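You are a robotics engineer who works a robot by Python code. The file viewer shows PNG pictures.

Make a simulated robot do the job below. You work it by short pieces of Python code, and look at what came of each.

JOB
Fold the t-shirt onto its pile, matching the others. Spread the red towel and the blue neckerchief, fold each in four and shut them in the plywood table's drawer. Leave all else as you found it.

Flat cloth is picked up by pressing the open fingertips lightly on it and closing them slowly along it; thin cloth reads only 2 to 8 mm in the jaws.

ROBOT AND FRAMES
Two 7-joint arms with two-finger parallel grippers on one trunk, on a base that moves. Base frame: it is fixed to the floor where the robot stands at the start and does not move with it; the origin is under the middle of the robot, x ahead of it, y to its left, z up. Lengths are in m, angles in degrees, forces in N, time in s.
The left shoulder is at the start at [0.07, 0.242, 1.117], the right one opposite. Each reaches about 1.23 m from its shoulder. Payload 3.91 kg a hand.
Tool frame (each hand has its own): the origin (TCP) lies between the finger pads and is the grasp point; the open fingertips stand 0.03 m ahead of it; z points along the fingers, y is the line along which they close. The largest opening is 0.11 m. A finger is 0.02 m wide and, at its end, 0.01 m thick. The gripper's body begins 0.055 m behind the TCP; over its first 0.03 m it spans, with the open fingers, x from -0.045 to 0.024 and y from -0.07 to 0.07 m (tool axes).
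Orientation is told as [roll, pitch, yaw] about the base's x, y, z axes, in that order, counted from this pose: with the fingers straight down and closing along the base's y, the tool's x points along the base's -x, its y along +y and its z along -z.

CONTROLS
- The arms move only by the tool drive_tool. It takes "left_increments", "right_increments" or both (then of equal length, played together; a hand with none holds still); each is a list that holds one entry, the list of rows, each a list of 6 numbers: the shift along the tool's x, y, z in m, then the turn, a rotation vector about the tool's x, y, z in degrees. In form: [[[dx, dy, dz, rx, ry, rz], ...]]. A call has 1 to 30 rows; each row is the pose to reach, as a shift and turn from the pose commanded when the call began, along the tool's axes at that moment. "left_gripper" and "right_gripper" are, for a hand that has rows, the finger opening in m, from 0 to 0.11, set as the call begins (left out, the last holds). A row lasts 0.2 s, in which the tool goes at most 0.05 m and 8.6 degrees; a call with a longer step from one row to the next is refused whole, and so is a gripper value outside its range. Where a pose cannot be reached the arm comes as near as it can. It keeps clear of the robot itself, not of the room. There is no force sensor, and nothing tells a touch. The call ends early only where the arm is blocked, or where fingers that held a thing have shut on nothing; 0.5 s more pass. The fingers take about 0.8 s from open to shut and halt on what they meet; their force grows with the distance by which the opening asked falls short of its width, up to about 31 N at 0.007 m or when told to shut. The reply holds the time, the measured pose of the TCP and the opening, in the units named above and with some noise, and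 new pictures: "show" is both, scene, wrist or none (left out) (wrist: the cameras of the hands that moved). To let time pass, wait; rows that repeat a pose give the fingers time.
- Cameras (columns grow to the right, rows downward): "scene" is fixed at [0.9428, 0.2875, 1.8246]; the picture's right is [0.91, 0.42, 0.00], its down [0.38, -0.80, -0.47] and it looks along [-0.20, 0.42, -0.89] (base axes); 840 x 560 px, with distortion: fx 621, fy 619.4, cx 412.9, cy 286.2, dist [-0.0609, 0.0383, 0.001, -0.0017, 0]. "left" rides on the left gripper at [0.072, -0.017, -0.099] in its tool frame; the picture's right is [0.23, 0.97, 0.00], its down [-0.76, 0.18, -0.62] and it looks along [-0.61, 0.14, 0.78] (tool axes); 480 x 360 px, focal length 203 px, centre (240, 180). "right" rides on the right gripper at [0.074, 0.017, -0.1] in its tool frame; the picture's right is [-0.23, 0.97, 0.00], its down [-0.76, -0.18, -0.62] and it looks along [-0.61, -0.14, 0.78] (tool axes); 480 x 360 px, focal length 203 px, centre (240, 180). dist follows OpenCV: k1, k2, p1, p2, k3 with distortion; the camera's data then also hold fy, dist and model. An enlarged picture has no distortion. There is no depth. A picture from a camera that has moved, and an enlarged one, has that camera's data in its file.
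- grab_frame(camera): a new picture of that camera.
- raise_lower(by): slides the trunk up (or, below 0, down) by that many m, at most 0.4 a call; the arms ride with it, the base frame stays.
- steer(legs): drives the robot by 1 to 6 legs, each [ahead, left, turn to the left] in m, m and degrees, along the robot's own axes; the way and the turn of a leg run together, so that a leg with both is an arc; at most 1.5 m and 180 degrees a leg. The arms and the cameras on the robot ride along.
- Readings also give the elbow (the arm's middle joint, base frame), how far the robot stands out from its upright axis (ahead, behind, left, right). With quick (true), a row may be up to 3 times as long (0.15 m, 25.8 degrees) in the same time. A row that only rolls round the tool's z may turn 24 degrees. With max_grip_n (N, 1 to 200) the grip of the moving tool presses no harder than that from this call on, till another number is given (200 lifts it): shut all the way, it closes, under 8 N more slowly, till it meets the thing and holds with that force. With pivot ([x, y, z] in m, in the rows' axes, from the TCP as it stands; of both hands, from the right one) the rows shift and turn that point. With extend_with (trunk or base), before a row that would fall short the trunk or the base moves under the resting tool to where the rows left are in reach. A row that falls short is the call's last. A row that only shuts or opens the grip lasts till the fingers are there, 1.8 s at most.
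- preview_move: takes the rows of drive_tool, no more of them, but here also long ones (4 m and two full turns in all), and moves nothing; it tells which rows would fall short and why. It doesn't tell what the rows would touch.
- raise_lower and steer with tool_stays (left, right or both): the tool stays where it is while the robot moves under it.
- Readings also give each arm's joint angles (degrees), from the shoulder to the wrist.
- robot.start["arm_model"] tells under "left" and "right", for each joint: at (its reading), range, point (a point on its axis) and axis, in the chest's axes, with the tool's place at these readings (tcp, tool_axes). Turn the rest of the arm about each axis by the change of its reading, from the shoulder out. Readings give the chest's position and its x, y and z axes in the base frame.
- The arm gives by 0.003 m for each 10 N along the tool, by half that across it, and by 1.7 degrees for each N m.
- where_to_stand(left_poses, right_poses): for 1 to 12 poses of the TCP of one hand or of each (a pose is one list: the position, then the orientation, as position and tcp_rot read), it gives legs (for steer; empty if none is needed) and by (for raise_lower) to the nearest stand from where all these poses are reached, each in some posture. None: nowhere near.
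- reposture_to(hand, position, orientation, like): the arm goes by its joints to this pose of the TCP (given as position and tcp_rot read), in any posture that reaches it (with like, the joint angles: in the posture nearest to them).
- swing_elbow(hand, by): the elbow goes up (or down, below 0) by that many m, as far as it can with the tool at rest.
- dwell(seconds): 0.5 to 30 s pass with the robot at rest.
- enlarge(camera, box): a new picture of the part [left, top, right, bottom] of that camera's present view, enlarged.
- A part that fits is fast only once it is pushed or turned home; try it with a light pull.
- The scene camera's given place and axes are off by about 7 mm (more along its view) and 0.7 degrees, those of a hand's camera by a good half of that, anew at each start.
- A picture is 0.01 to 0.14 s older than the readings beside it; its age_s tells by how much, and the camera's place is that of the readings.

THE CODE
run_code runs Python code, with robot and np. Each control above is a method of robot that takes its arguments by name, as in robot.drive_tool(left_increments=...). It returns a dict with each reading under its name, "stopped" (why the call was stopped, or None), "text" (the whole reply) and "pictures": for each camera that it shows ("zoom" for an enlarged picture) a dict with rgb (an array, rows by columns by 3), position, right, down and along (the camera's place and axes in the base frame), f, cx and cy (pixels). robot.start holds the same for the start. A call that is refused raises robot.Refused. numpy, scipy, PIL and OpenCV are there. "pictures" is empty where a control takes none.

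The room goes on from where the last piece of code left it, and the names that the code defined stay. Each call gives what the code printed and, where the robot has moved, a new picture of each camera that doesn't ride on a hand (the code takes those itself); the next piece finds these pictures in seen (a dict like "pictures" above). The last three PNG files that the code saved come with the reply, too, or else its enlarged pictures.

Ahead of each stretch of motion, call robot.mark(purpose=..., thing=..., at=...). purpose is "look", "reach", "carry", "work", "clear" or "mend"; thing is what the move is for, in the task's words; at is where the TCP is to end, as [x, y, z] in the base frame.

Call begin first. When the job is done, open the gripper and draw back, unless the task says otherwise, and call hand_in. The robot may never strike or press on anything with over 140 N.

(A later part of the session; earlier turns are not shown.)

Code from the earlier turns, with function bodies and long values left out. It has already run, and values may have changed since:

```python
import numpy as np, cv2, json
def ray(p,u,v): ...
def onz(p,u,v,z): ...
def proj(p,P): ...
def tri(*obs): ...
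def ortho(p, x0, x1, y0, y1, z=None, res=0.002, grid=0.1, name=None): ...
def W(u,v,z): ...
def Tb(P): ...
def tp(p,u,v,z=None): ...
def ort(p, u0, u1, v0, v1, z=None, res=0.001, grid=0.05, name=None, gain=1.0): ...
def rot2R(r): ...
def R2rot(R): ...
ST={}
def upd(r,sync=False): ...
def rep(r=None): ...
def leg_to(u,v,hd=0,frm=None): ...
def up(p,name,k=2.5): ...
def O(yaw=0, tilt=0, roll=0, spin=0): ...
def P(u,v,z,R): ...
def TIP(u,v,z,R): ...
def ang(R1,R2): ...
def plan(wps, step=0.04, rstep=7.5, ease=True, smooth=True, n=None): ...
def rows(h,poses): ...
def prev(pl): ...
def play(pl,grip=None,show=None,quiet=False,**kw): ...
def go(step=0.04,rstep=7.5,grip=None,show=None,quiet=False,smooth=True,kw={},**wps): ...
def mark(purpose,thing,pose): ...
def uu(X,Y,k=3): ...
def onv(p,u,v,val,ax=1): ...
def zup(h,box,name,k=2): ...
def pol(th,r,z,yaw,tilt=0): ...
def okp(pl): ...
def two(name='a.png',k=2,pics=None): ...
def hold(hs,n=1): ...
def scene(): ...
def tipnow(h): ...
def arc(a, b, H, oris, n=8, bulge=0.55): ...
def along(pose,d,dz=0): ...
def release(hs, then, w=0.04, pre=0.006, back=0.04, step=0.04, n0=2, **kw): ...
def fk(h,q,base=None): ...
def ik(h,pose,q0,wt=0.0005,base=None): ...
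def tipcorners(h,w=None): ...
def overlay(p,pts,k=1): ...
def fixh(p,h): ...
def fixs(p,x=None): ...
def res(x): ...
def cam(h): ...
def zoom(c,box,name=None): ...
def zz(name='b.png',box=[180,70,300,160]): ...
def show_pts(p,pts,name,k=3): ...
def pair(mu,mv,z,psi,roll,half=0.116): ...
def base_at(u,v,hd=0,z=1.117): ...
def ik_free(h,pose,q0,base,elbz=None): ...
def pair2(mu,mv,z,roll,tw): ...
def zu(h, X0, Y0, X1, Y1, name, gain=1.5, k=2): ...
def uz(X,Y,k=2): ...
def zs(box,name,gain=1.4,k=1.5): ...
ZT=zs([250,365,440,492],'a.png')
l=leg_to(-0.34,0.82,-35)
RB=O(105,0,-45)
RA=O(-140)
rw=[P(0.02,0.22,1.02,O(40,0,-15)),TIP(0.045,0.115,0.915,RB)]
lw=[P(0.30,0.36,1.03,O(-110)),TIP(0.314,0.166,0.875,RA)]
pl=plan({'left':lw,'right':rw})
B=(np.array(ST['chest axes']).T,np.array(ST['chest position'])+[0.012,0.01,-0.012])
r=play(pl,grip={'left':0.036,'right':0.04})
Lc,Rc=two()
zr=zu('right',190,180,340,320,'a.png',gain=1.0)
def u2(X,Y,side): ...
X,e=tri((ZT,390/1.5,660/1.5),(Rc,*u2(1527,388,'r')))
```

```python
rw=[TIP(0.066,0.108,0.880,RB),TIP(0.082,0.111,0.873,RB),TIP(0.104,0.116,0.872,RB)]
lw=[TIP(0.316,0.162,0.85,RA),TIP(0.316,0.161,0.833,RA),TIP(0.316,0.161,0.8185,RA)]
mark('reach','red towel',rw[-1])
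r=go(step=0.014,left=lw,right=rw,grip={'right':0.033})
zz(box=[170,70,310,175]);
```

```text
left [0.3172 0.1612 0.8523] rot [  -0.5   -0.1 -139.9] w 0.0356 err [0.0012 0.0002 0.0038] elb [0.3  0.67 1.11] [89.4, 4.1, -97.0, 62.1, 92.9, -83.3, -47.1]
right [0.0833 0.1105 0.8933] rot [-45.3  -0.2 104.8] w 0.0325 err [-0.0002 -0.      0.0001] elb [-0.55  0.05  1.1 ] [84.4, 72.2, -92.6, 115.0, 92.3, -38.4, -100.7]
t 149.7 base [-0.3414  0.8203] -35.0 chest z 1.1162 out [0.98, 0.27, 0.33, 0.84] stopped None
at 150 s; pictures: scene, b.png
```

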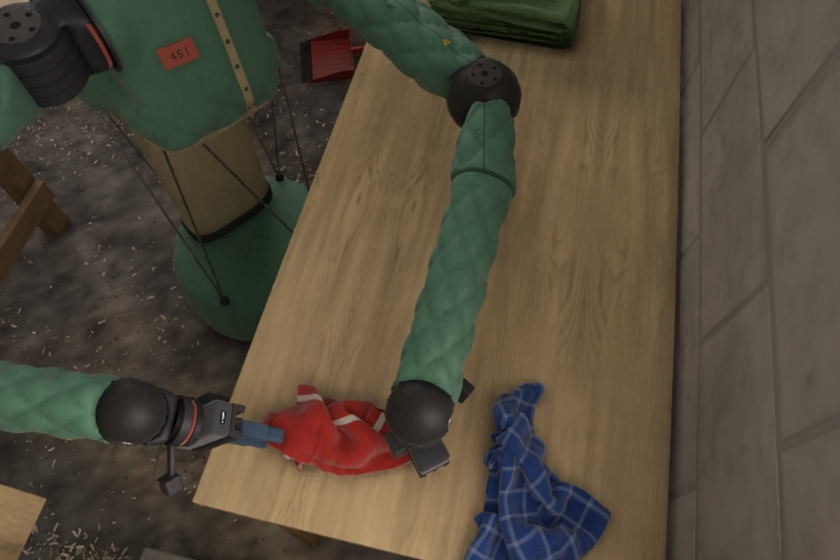

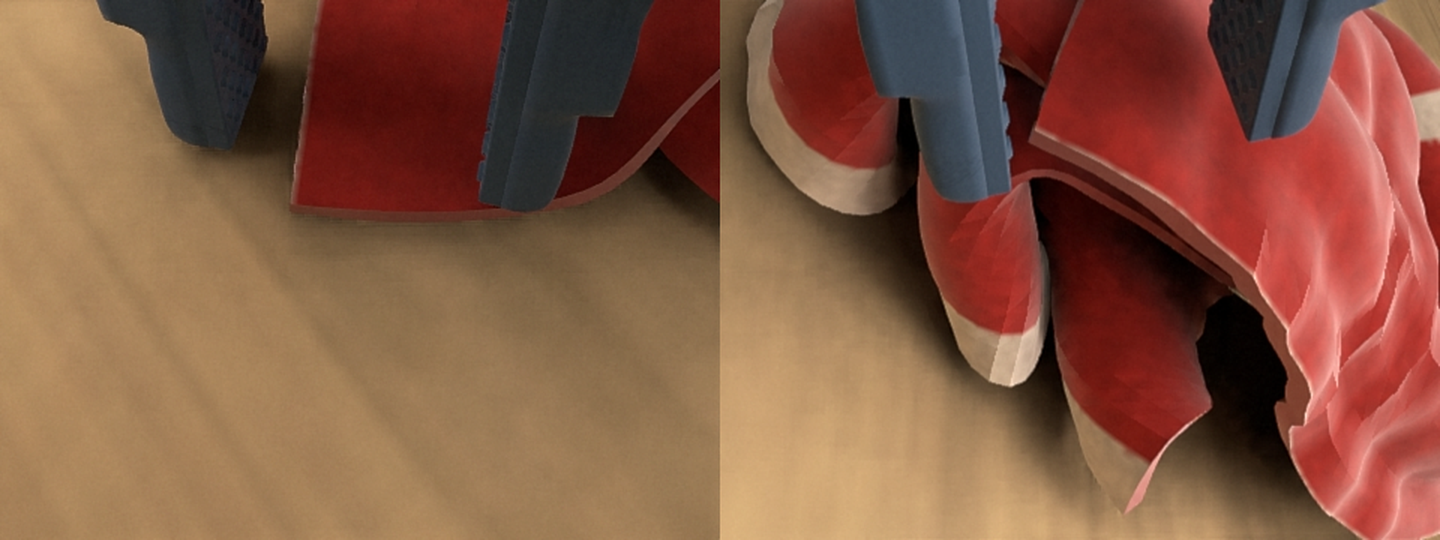

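```python
z2=zu('right',190,180,290,255,'a.png',gain=1.1)
za,zb=zz(name='b.png',box=[170,70,310,175])
def tool(h,X): return rot2R(ST[h+'_tcp_rot']).T@(X-np.array(ST[h+'_position']))
X,e=tri((zr,*uz(388,405)),(zb,*uz(1033-720,135,1.5)));print('B',Tb(X),e,tool('right',X))
X,e=tri((zr,*uz(382,420)),(zb,*uz(1025-720,180,1.5)));print('low',Tb(X),e,tool('right',X))
X,e=tri((zr,*uz(357,576)),(zb,*uz(1012-720,385,1.5)));print('low tip',Tb(X),e,tool('right',X))
z3=zs([240,400,330,460],'c.png',k=1)
```

```text
B [0.0947 0.1107 0.864 ] [0.0004, 0.0004] [0.0028 0.013  0.0284]
low [0.1049 0.1157 0.8515] [0.0003, 0.0003] [0.0006 0.0141 0.0452]
low tip [0.1237 0.0991 0.8252] [0.001, 0.001] [0.0216 0.0229 0.0736]
at 150 s; pictures: a.png, b.png, c.png
```

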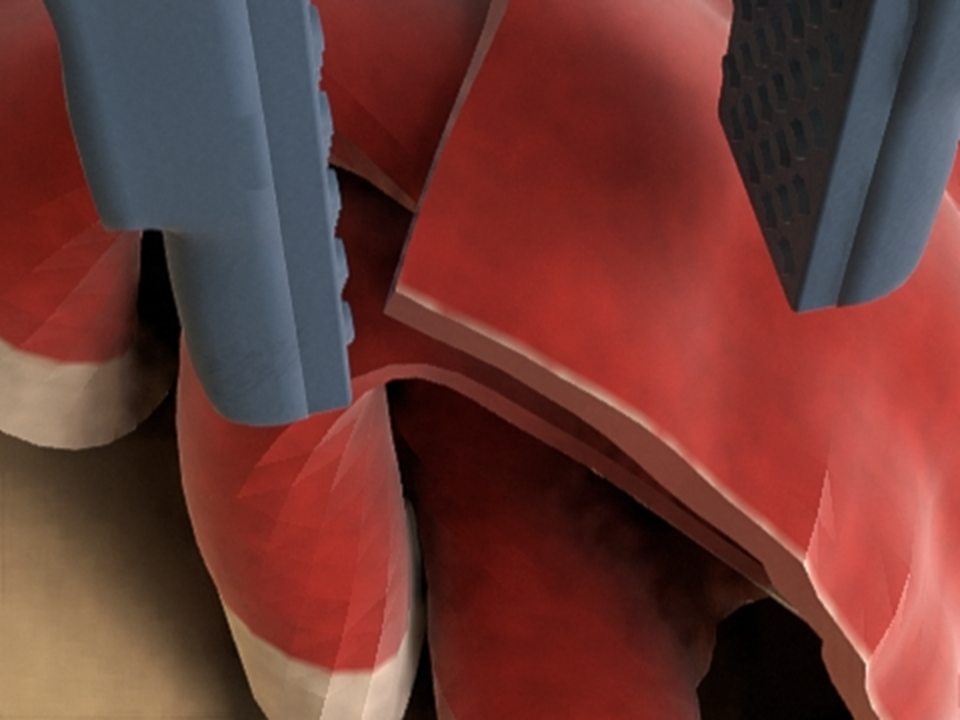

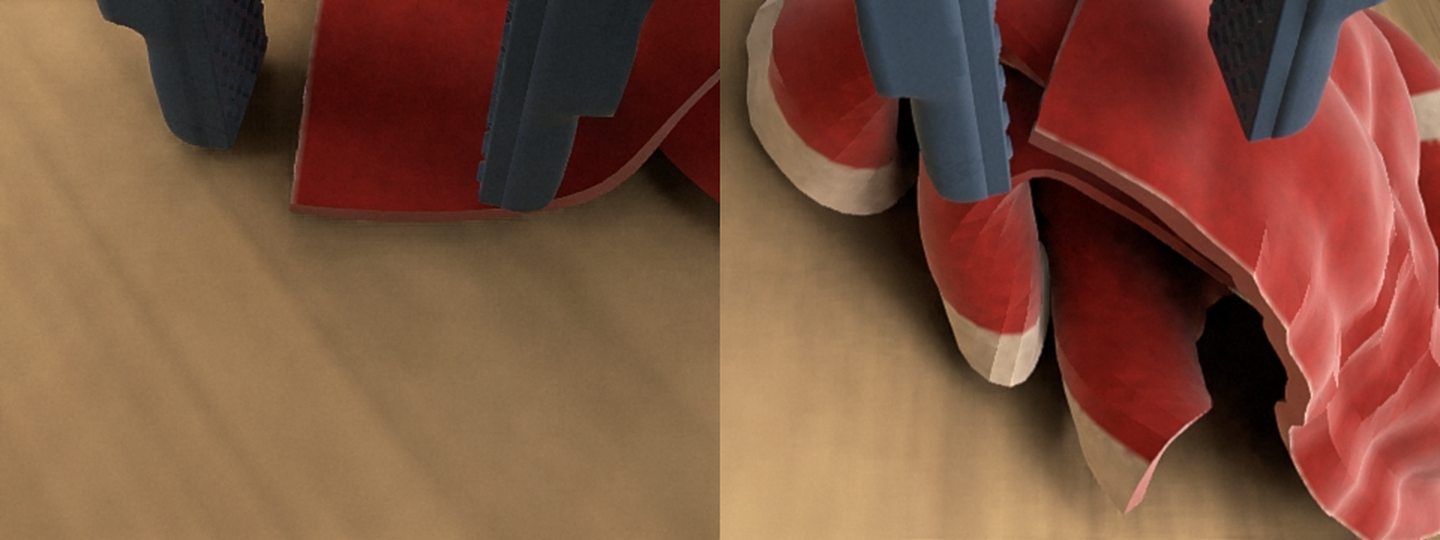

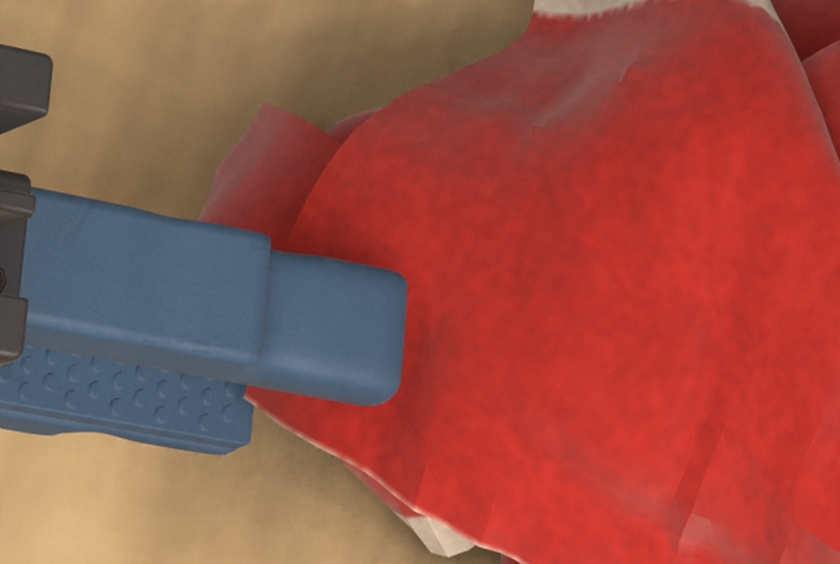

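```python
X,e=tri((z2,*uz(398,290)),(z3,245,395));print('B',Tb(X),e,tool('right',X))
X,e=tri((z2,*uz(352,403)),(z3,252,440));print('finger corner',Tb(X),e,tool('right',X))
X,e=tri((z2,*uz(800,310)),(z3,398,400));print('finger corner2',Tb(X),e,tool('right',X))
```

```text
B [0.0921 0.1093 0.8677] [0.001, 0.001] [0.0034 0.0124 0.0238]
finger corner [0.0937 0.1039 0.861 ] [0.0009, 0.0009] [0.0092 0.0171 0.0287]
finger corner2 [0.1203 0.1123 0.8826] [0.0001, 0.0001] [ 0.0077 -0.0178  0.0332]
at 150 s; pictures: none, as the robot has not moved
```

```python
g=TIP(0.117,0.121,0.869,RB)
mark('reach','red towel',g)
r=go(step=0.008,right=[g],quiet=True)
mark('work','red towel',g)
r=play(hold(['left','right']),grip=0.0,max_grip_n=7.5)
zz(box=[170,70,310,175]);two();
```

```text
left [0.3167 0.1614 0.8526] rot [  -0.2    0.  -139.9] w 0.0041 err [0.0007 0.0004 0.0041] elb [0.3  0.67 1.11] [89.3, 4.1, -96.9, 62.2, 92.5, -83.3, -46.9]
right [0.0957 0.1162 0.8907] rot [-45.   -0.2 104.8] w 0.0066 err [-0.0008  0.0007  0.0005] elb [-0.53  0.05  1.09] [84.1, 70.7, -92.5, 114.4, 91.1, -38.6, -99.2]
t 153.4 base [-0.3414  0.8203] -35.0 chest z 1.1162 out [0.98, 0.27, 0.33, 0.83] stopped None
at 153 s; pictures: scene, b.png, a.png
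```

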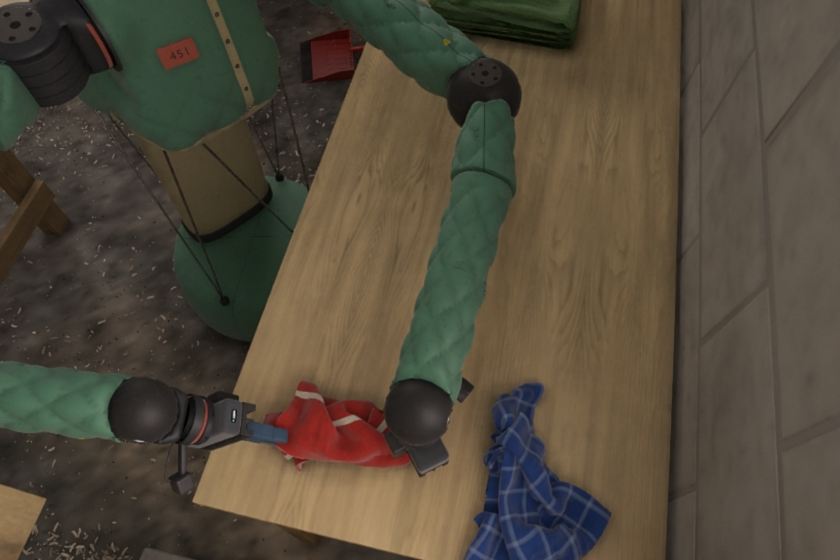

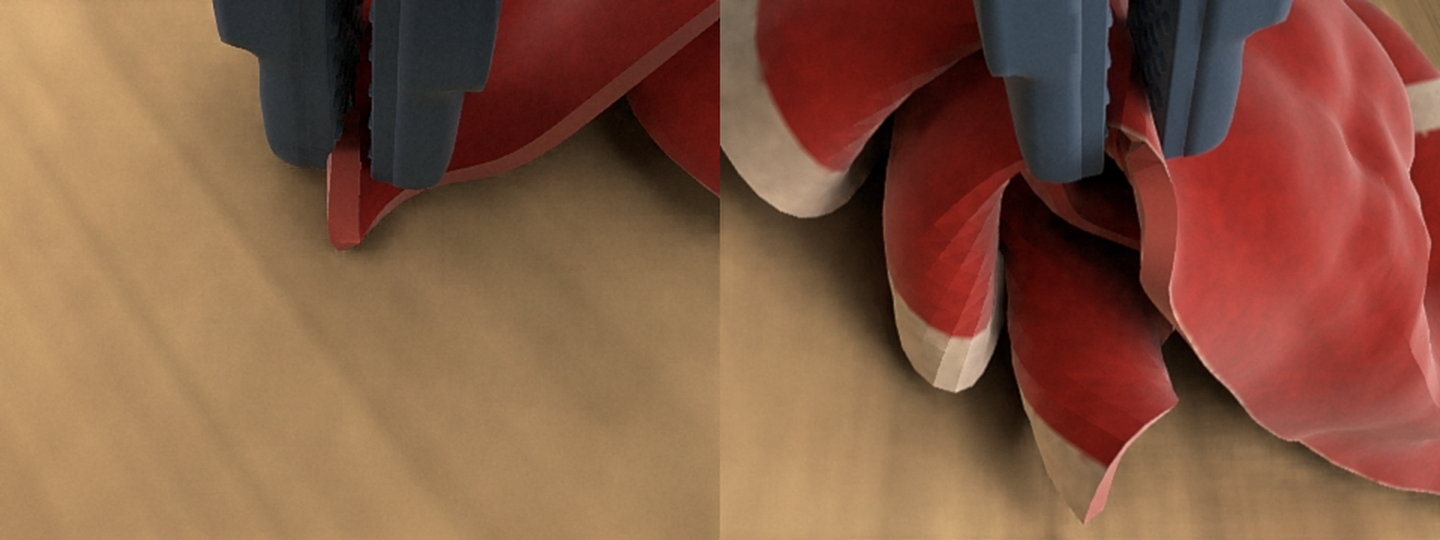

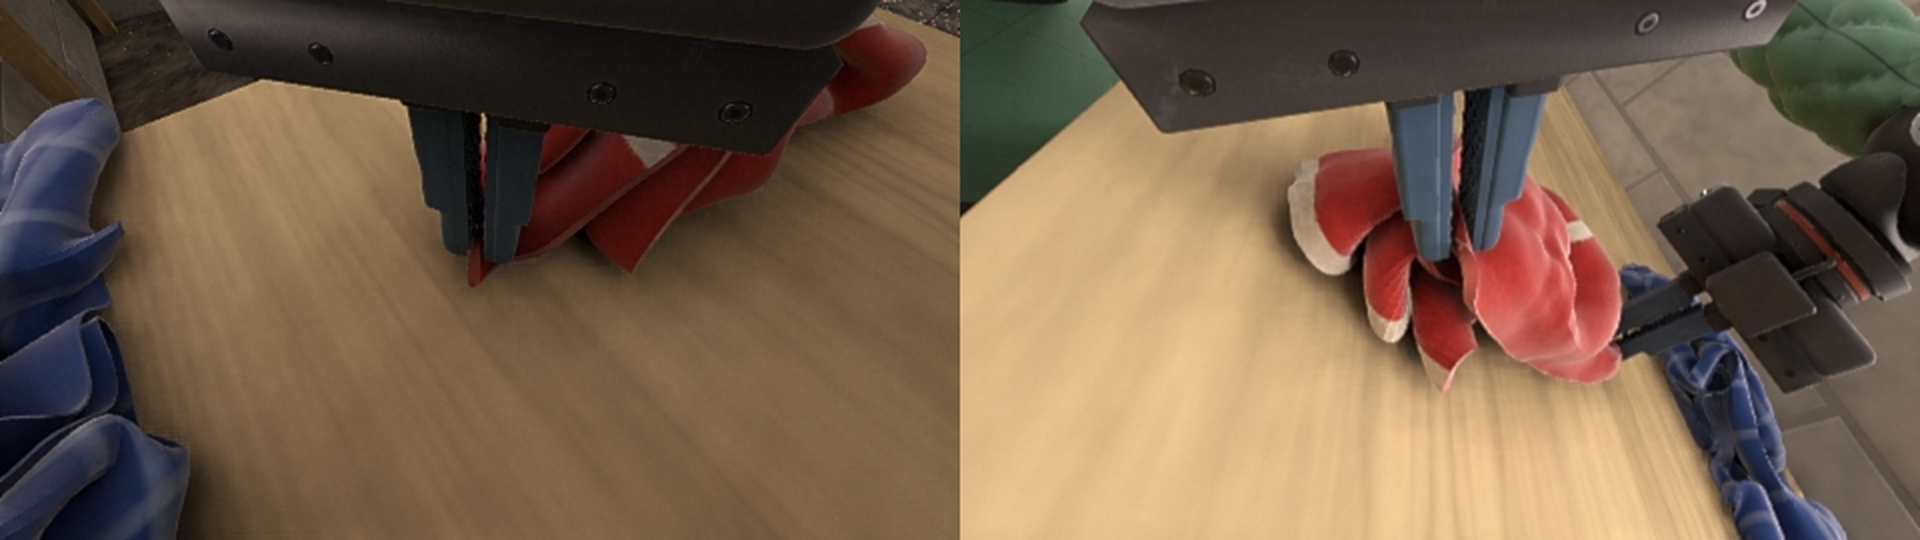

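```python
rw=[TIP(0.112,0.135,0.93,O(112,-4,-38)),TIP(0.112,0.24,1.06,O(130,-14,-22)),TIP(0.125,0.42,1.22,O(150,-24,-10)),TIP(0.14,0.60,1.33,O(162,-30,-4))]
lw=[TIP(0.322,0.172,0.90,O(-146)),TIP(0.345,0.25,1.055,O(-160,0,-4)),TIP(0.370,0.42,1.22,O(-172,0,-6)),TIP(0.388,0.60,1.33,O(-178,0,-6))]
pl=plan({'left':lw,'right':rw},step=0.04)
if okp(pl):
    mark('work','red towel',lw[-1])
    r=play(pl,grip=0.0,max_grip_n=22)
    Lc,Rc=two();z1=zs([330,0,630,330],'b.png',k=1.2)
```

```text
PREVIEW 19 rows: every row is in reach
left [0.3861 0.5984 1.3601] rot [  -6.1   -0.6 -178.1] w 0.0041 err [-0.002   0.0016  0.0003] elb [0.28 1.06 1.44] [138.4, 39.3, -111.4, 90.4, 125.8, -107.1, -95.6]
right [0.1283 0.6039 1.3552] rot [ -4.2  30.6 162. ] w 0.0056 err [ 0.0032  0.0013 -0.0007] elb [-0.22  0.19  1.44] [128.4, 25.2, -77.3, 117.7, 104.5, -87.9, -100.0]
t 157.8 base [-0.3414  0.8203] -35.0 chest z 1.1163 out [0.8, 0.27, 0.66, 0.52] stopped None
at 160 s; pictures: scene, a.png, b.png
```

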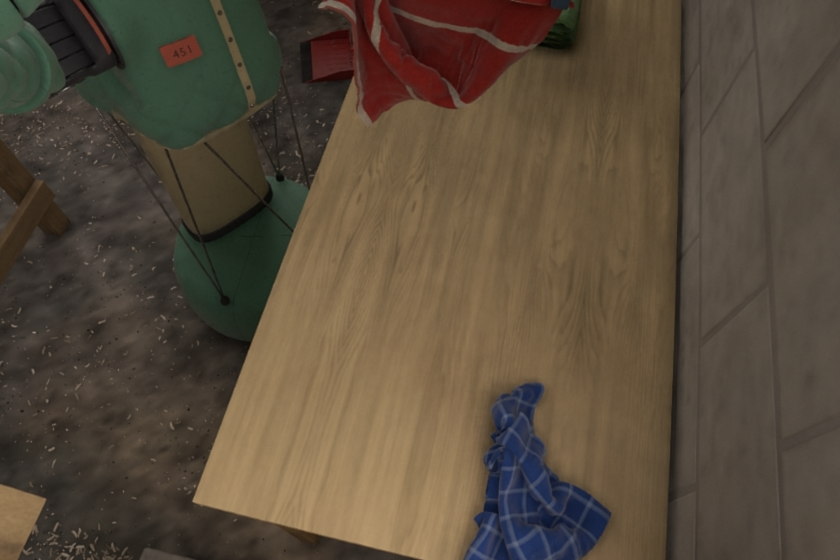

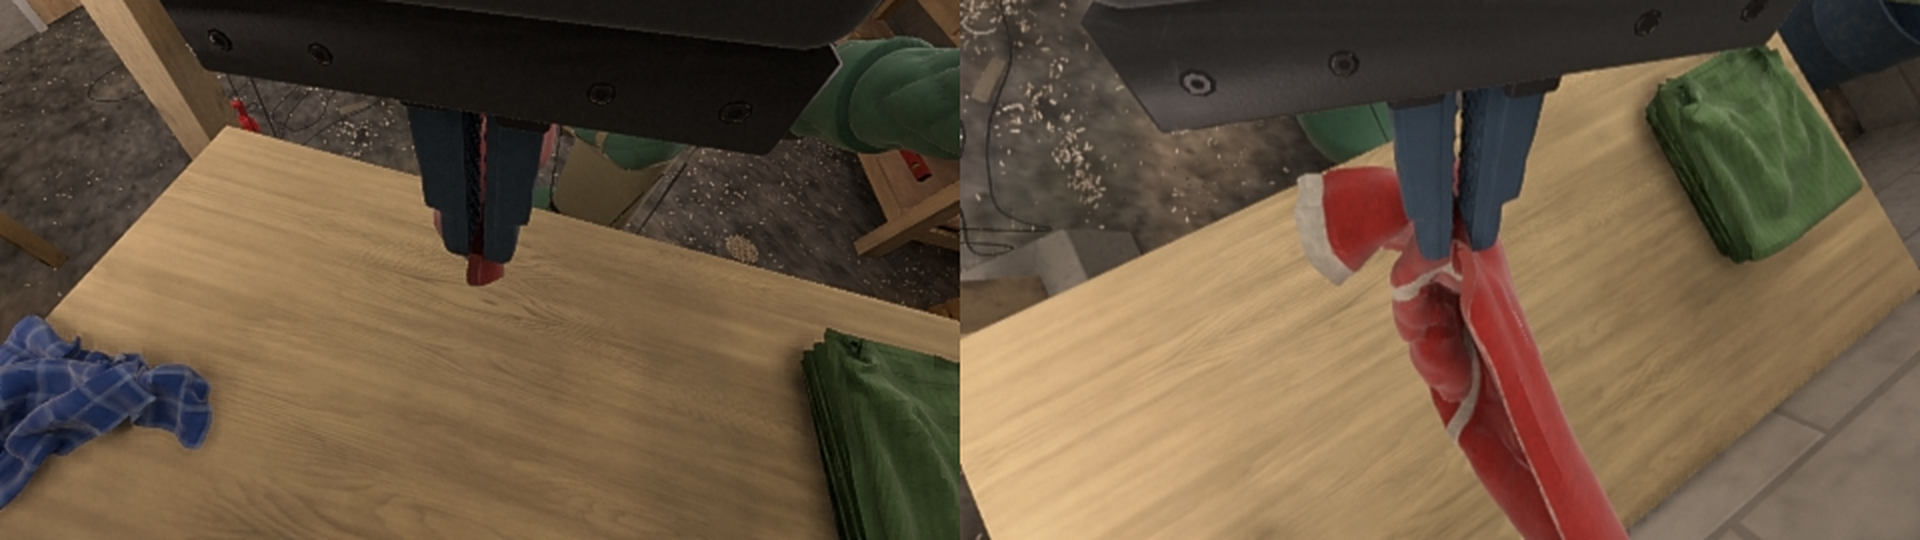

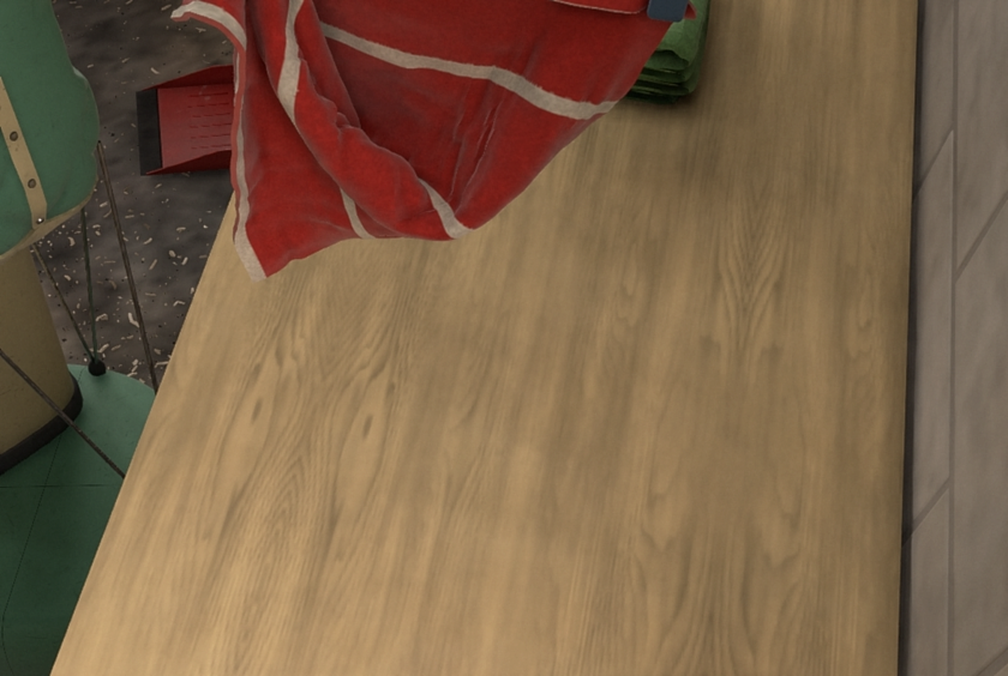

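```python
a=zu('right',150,160,350,360,'a.png',gain=1.0);b=zu('right',200,190,290,258,'b.png',gain=1.1);z1=zs([300,0,600,140],'c.png',gain=1.6)
for n,q in dict(c1=(370,126),c2=(459,109),c3=(319,5)).items(): print(n,[onv(scene(),*q,v).round(3) for v in (0.56,0.6)])
```

```text
c1 [array([0.149, 0.56 , 1.101]), array([0.135, 0.6  , 1.055])]
c2 [array([0.283, 0.56 , 1.169]), array([0.277, 0.6  , 1.128])]
c3 [array([0.096, 0.56 , 1.307]), array([0.079, 0.6  , 1.274])]
at 160 s; pictures: a.png, b.png, c.png
```

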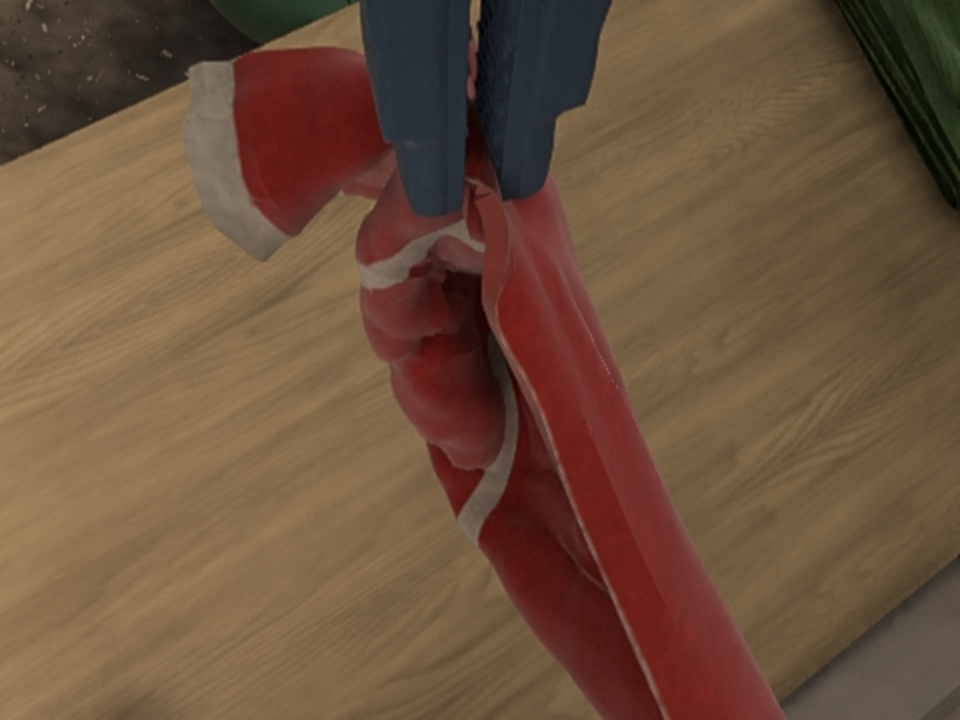

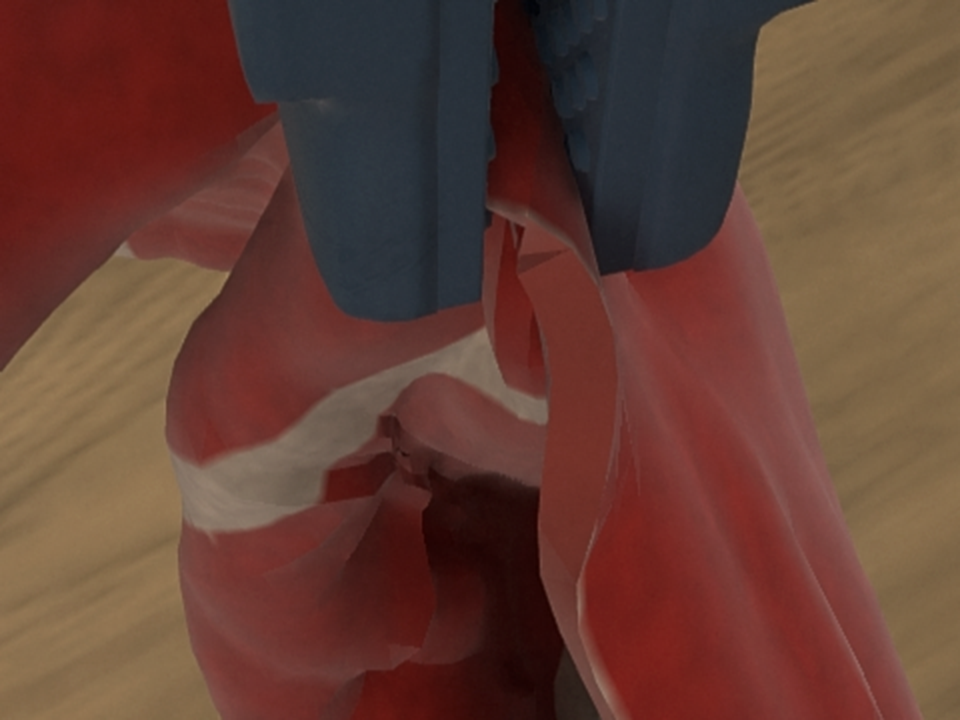

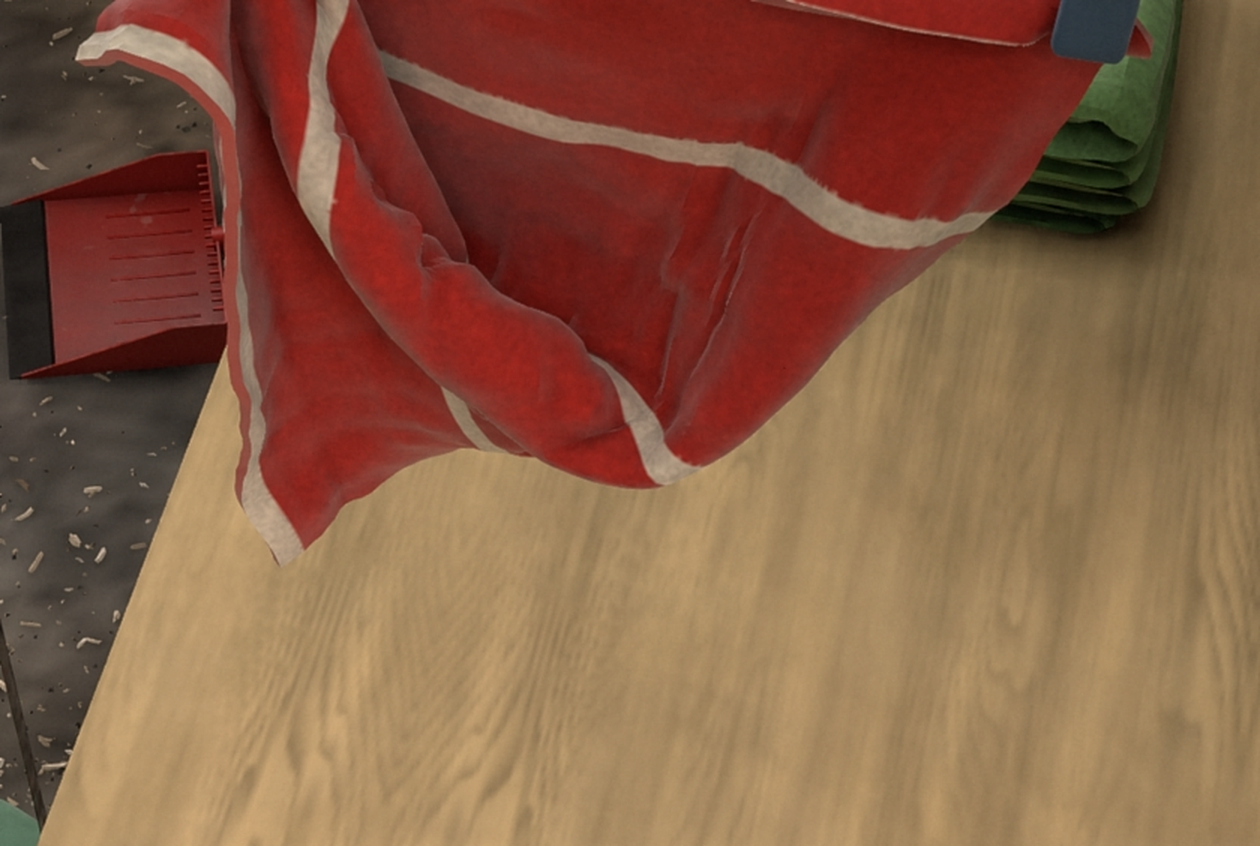

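```python
RH=O(178,-78,0)
rw=[TIP(0.175,0.595,1.235,O(170,-55,-2)),TIP(0.245,0.585,1.16,O(176,-72,0)),TIP(0.30,0.58,1.125,RH)]
lw=[TIP(0.39,0.595,1.335,O(-178,-10,-4)),TIP(0.395,0.585,1.34,O(-178,-20,-2)),TIP(0.395,0.58,1.343,O(-178,-28,0))]
pl=plan({'left':lw,'right':rw},step=0.035)
if okp(pl):
    mark('mend','red towel',rw[-1])
    r=play(pl)
    r=play(hold(['right']),grip=0.045)
    Lc,Rc=two();z1=zs([330,0,630,280],'b.png',k=1.2)
```

```text
PREVIEW 10 rows: every row is in reach
left [0.3823 0.5817 1.3673] rot [  -0.3   28.1 -178. ] w 0.0041 err [ 0.0013  0.0021 -0.0022] elb [0.26 1.08 1.46] [143.8, 39.1, -113.4, 101.3, 102.9, -96.7, -90.3]
right [0.2716 0.5834 1.1353] rot [ -0.3  78.6 177.8] w 0.0055 err [0.0009 0.0024 0.0041] elb [-0.13  0.15  1.26] [106.9, 24.1, -97.6, 130.8, 19.4, -70.1, -83.0]
t 162.3 base [-0.3414  0.8203] -35.0 chest z 1.1163 out [0.76, 0.27, 0.65, 0.51] stopped None
left [0.3823 0.5815 1.3694] rot [  -0.2   28.1 -177.9] w 0.0041 err [ 0.0014  0.002  -0.0001] elb [0.26 1.08 1.46] [143.9, 39.0, -113.3, 101.1, 102.9, -96.8, -90.4]
right [0.2704 0.5808 1.1315] rot [  0.5  78.1 178.6] w 0.0455 err [-0.0002 -0.0003  0.0003] elb [-0.13  0.14  1.26] [106.8, 24.4, -97.8, 130.9, 19.7, -69.8, -83.3]
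t 163.8 base [-0.3414  0.8203] -35.0 chest z 1.1163 out [0.76, 0.27, 0.65, 0.51] stopped None
at 166 s; pictures: scene, a.png, b.png
```

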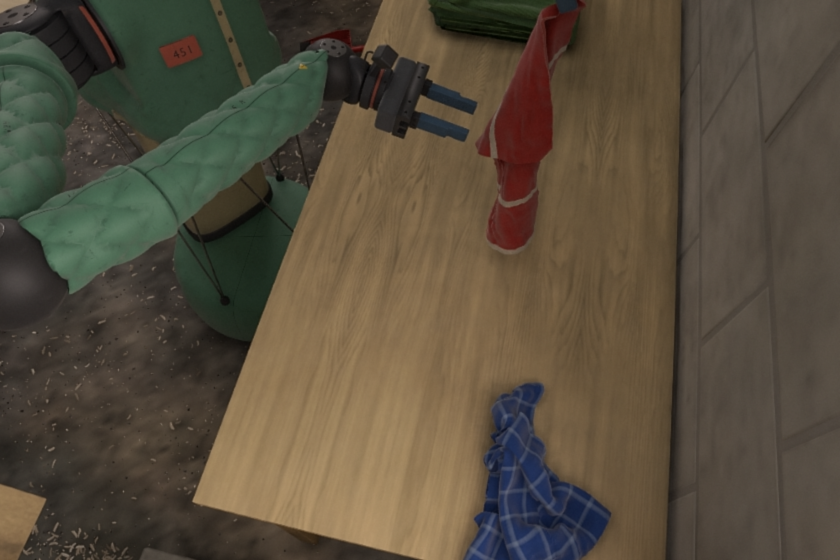

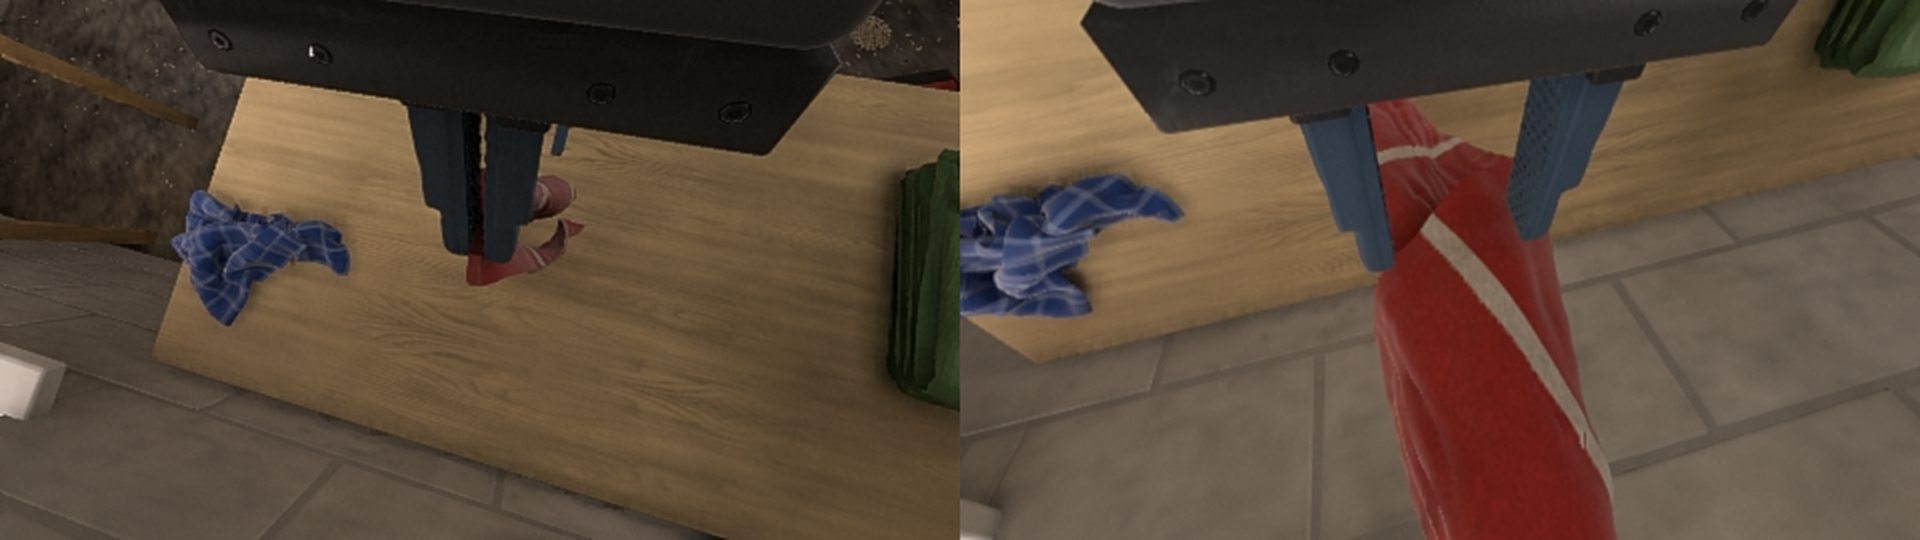

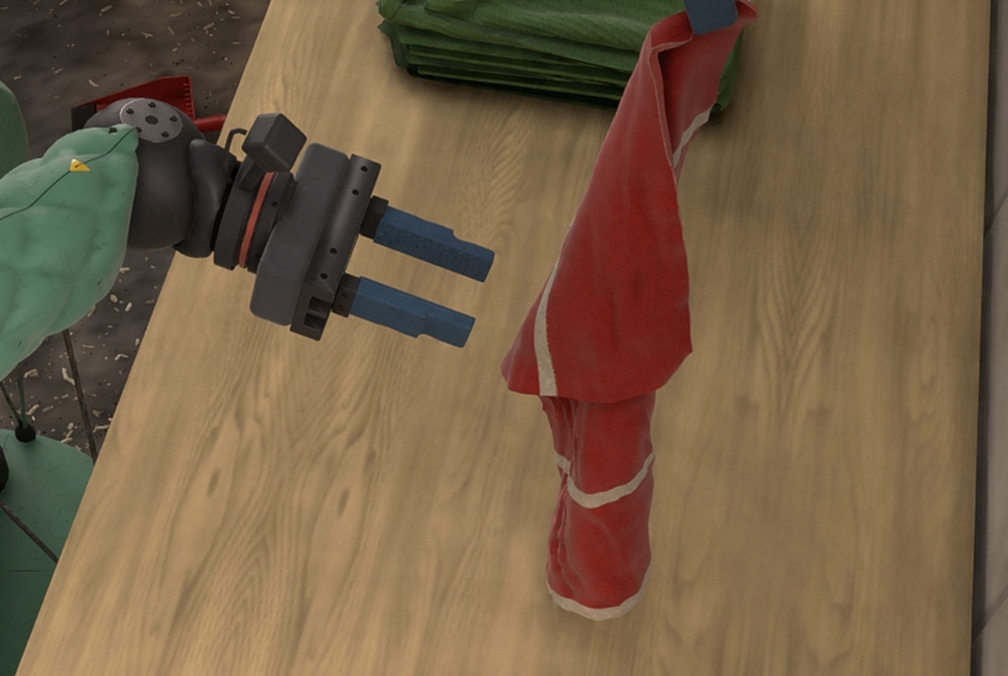

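```python
z1=zs([440,60,620,200],'a.png',gain=1.7);a=zu('right',170,130,400,360,'b.png',gain=1.5);b=zu('left',190,150,320,250,'c.png',gain=1.5)
for v in (0.52,0.54,0.56,0.58): print(onv(scene(),552,146,v),onv(scene(),477,150,v),onv(scene(),510,254,v))
```

```text
[0.4182 0.52   1.1731] [0.3186 0.52   1.1373] [0.4008 0.52   0.8836]
[0.42   0.54   1.1511] [0.317  0.54   1.1141] [0.402  0.54   0.8518]
[0.4219 0.56   1.1292] [0.3155 0.56   1.0909] [0.4032 0.56   0.8199]
[0.4237 0.58   1.1072] [0.3139 0.58   1.0677] [0.4045 0.58   0.7881]
at 170 s; pictures: a.png, b.png, c.png
```

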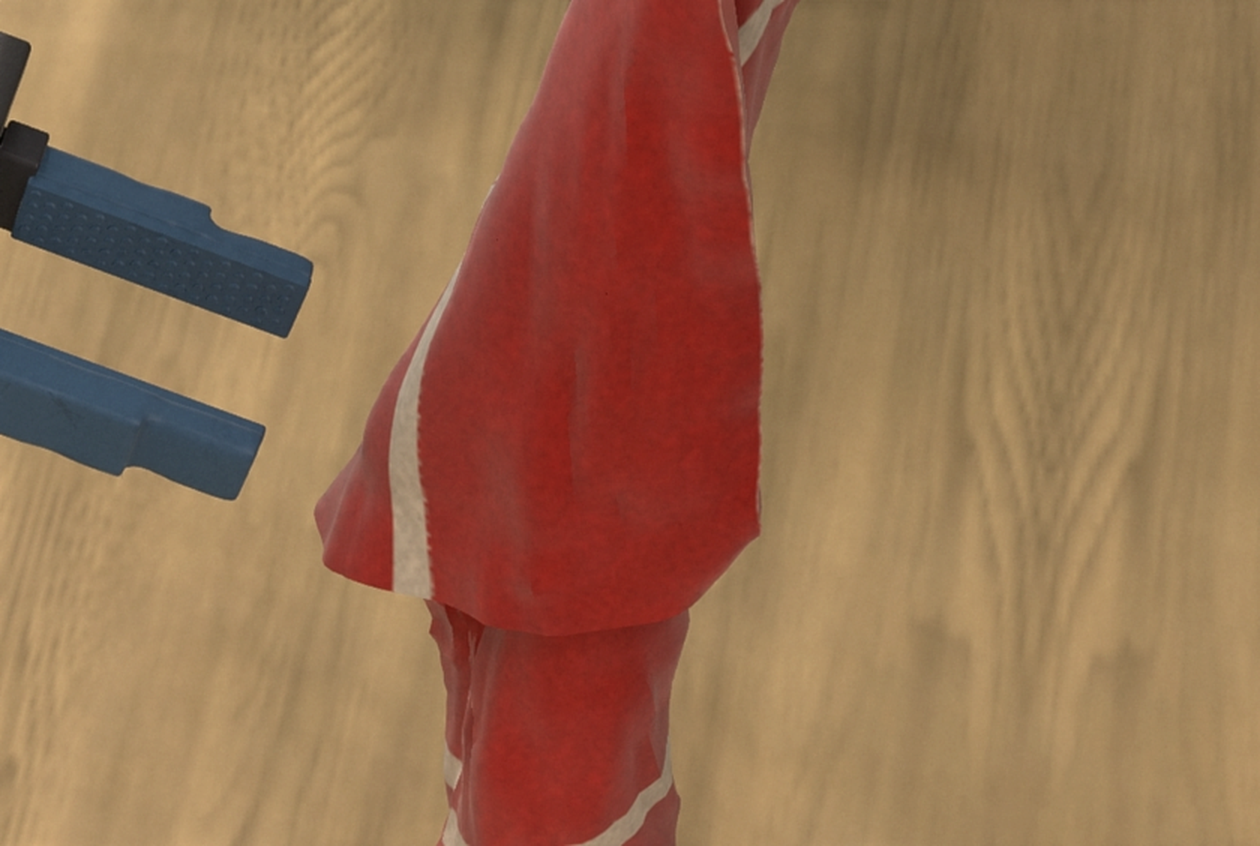

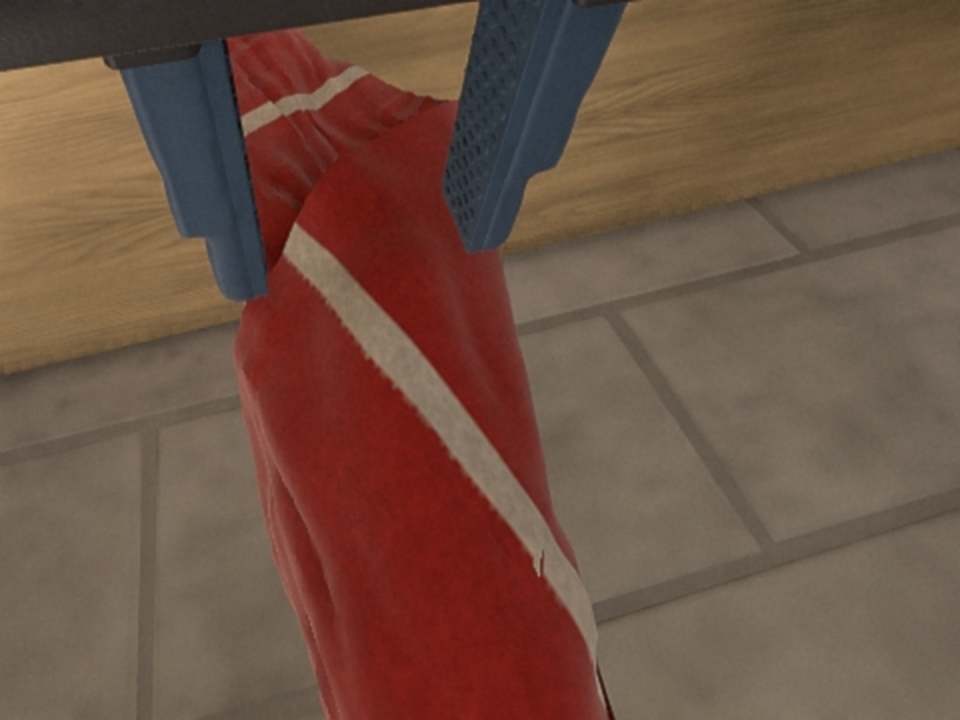

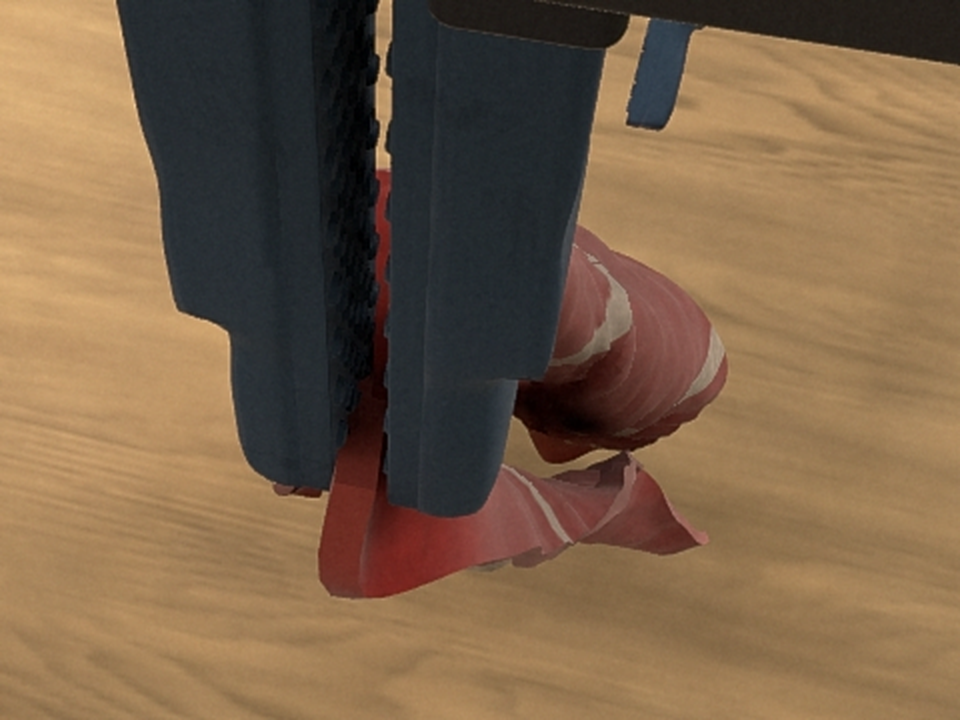

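```python
X,e=tri((z1,760/1.5,535/1.5),(b,*uz(275,488)));print('B',Tb(X),e)
X,e=tri((z1,412/1.5,597/1.5),(a,*uz(290,240)));print('stripe',Tb(X),e)
lw=[TIP(0.38,0.58,1.365,O(-212,-16,0)),TIP(0.37,0.58,1.375,O(-248,-5,0))]
rw=[TIP(0.24,0.50,1.13,O(205,-78,0)),TIP(0.30,0.445,1.14,O(250,-78,0))]
pl=plan({'left':lw,'right':rw},step=0.035,rstep=6);prev(pl);
```

```text
B [0.4182 0.5405 1.1465] [0.0037, 0.0037]
stripe [0.3438 0.5627 1.0781] [0.0013, 0.0013]
PREVIEW 15 rows: every row is in reach
at 170 s; pictures: scene
```

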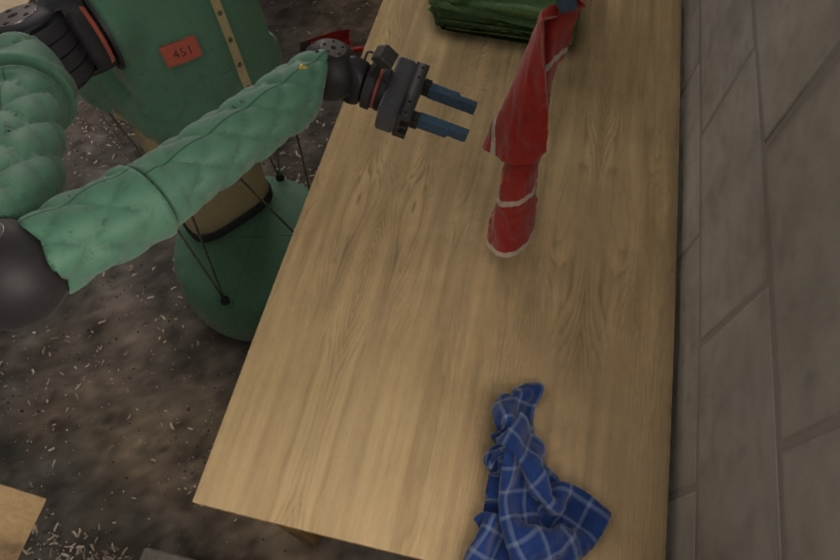

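```python
mark('reach','red towel',rw[-1])
r=play(pl,grip={'right':0.04})
import time
time.sleep(2.5)
Lc,Rc=two();z1=zs([420,20,620,220],'b.png',gain=1.7,k=1.2)
```

```text
left [0.3694 0.5829 1.4044] rot [ -0.2   4.9 112.1] w 0.0042 err [ 0.0004  0.0005 -0.0005] elb [0.3  1.07 1.42] [134.5, 41.3, -99.4, 90.7, 121.9, -104.6, -160.9]
right [0.29   0.4181 1.1455] rot [  -0.4   78.  -110.5] w 0.0405 err [ 0.      0.0006 -0.0007] elb [-0.25  0.1   1.31] [117.0, 35.8, -118.5, 100.6, 17.0, 46.8, -99.6]
t 174.6 base [-0.3413  0.8202] -35.0 chest z 1.1164 out [0.85, 0.27, 0.66, 0.63] stopped None
at 175 s; pictures: scene, a.png, b.png
```

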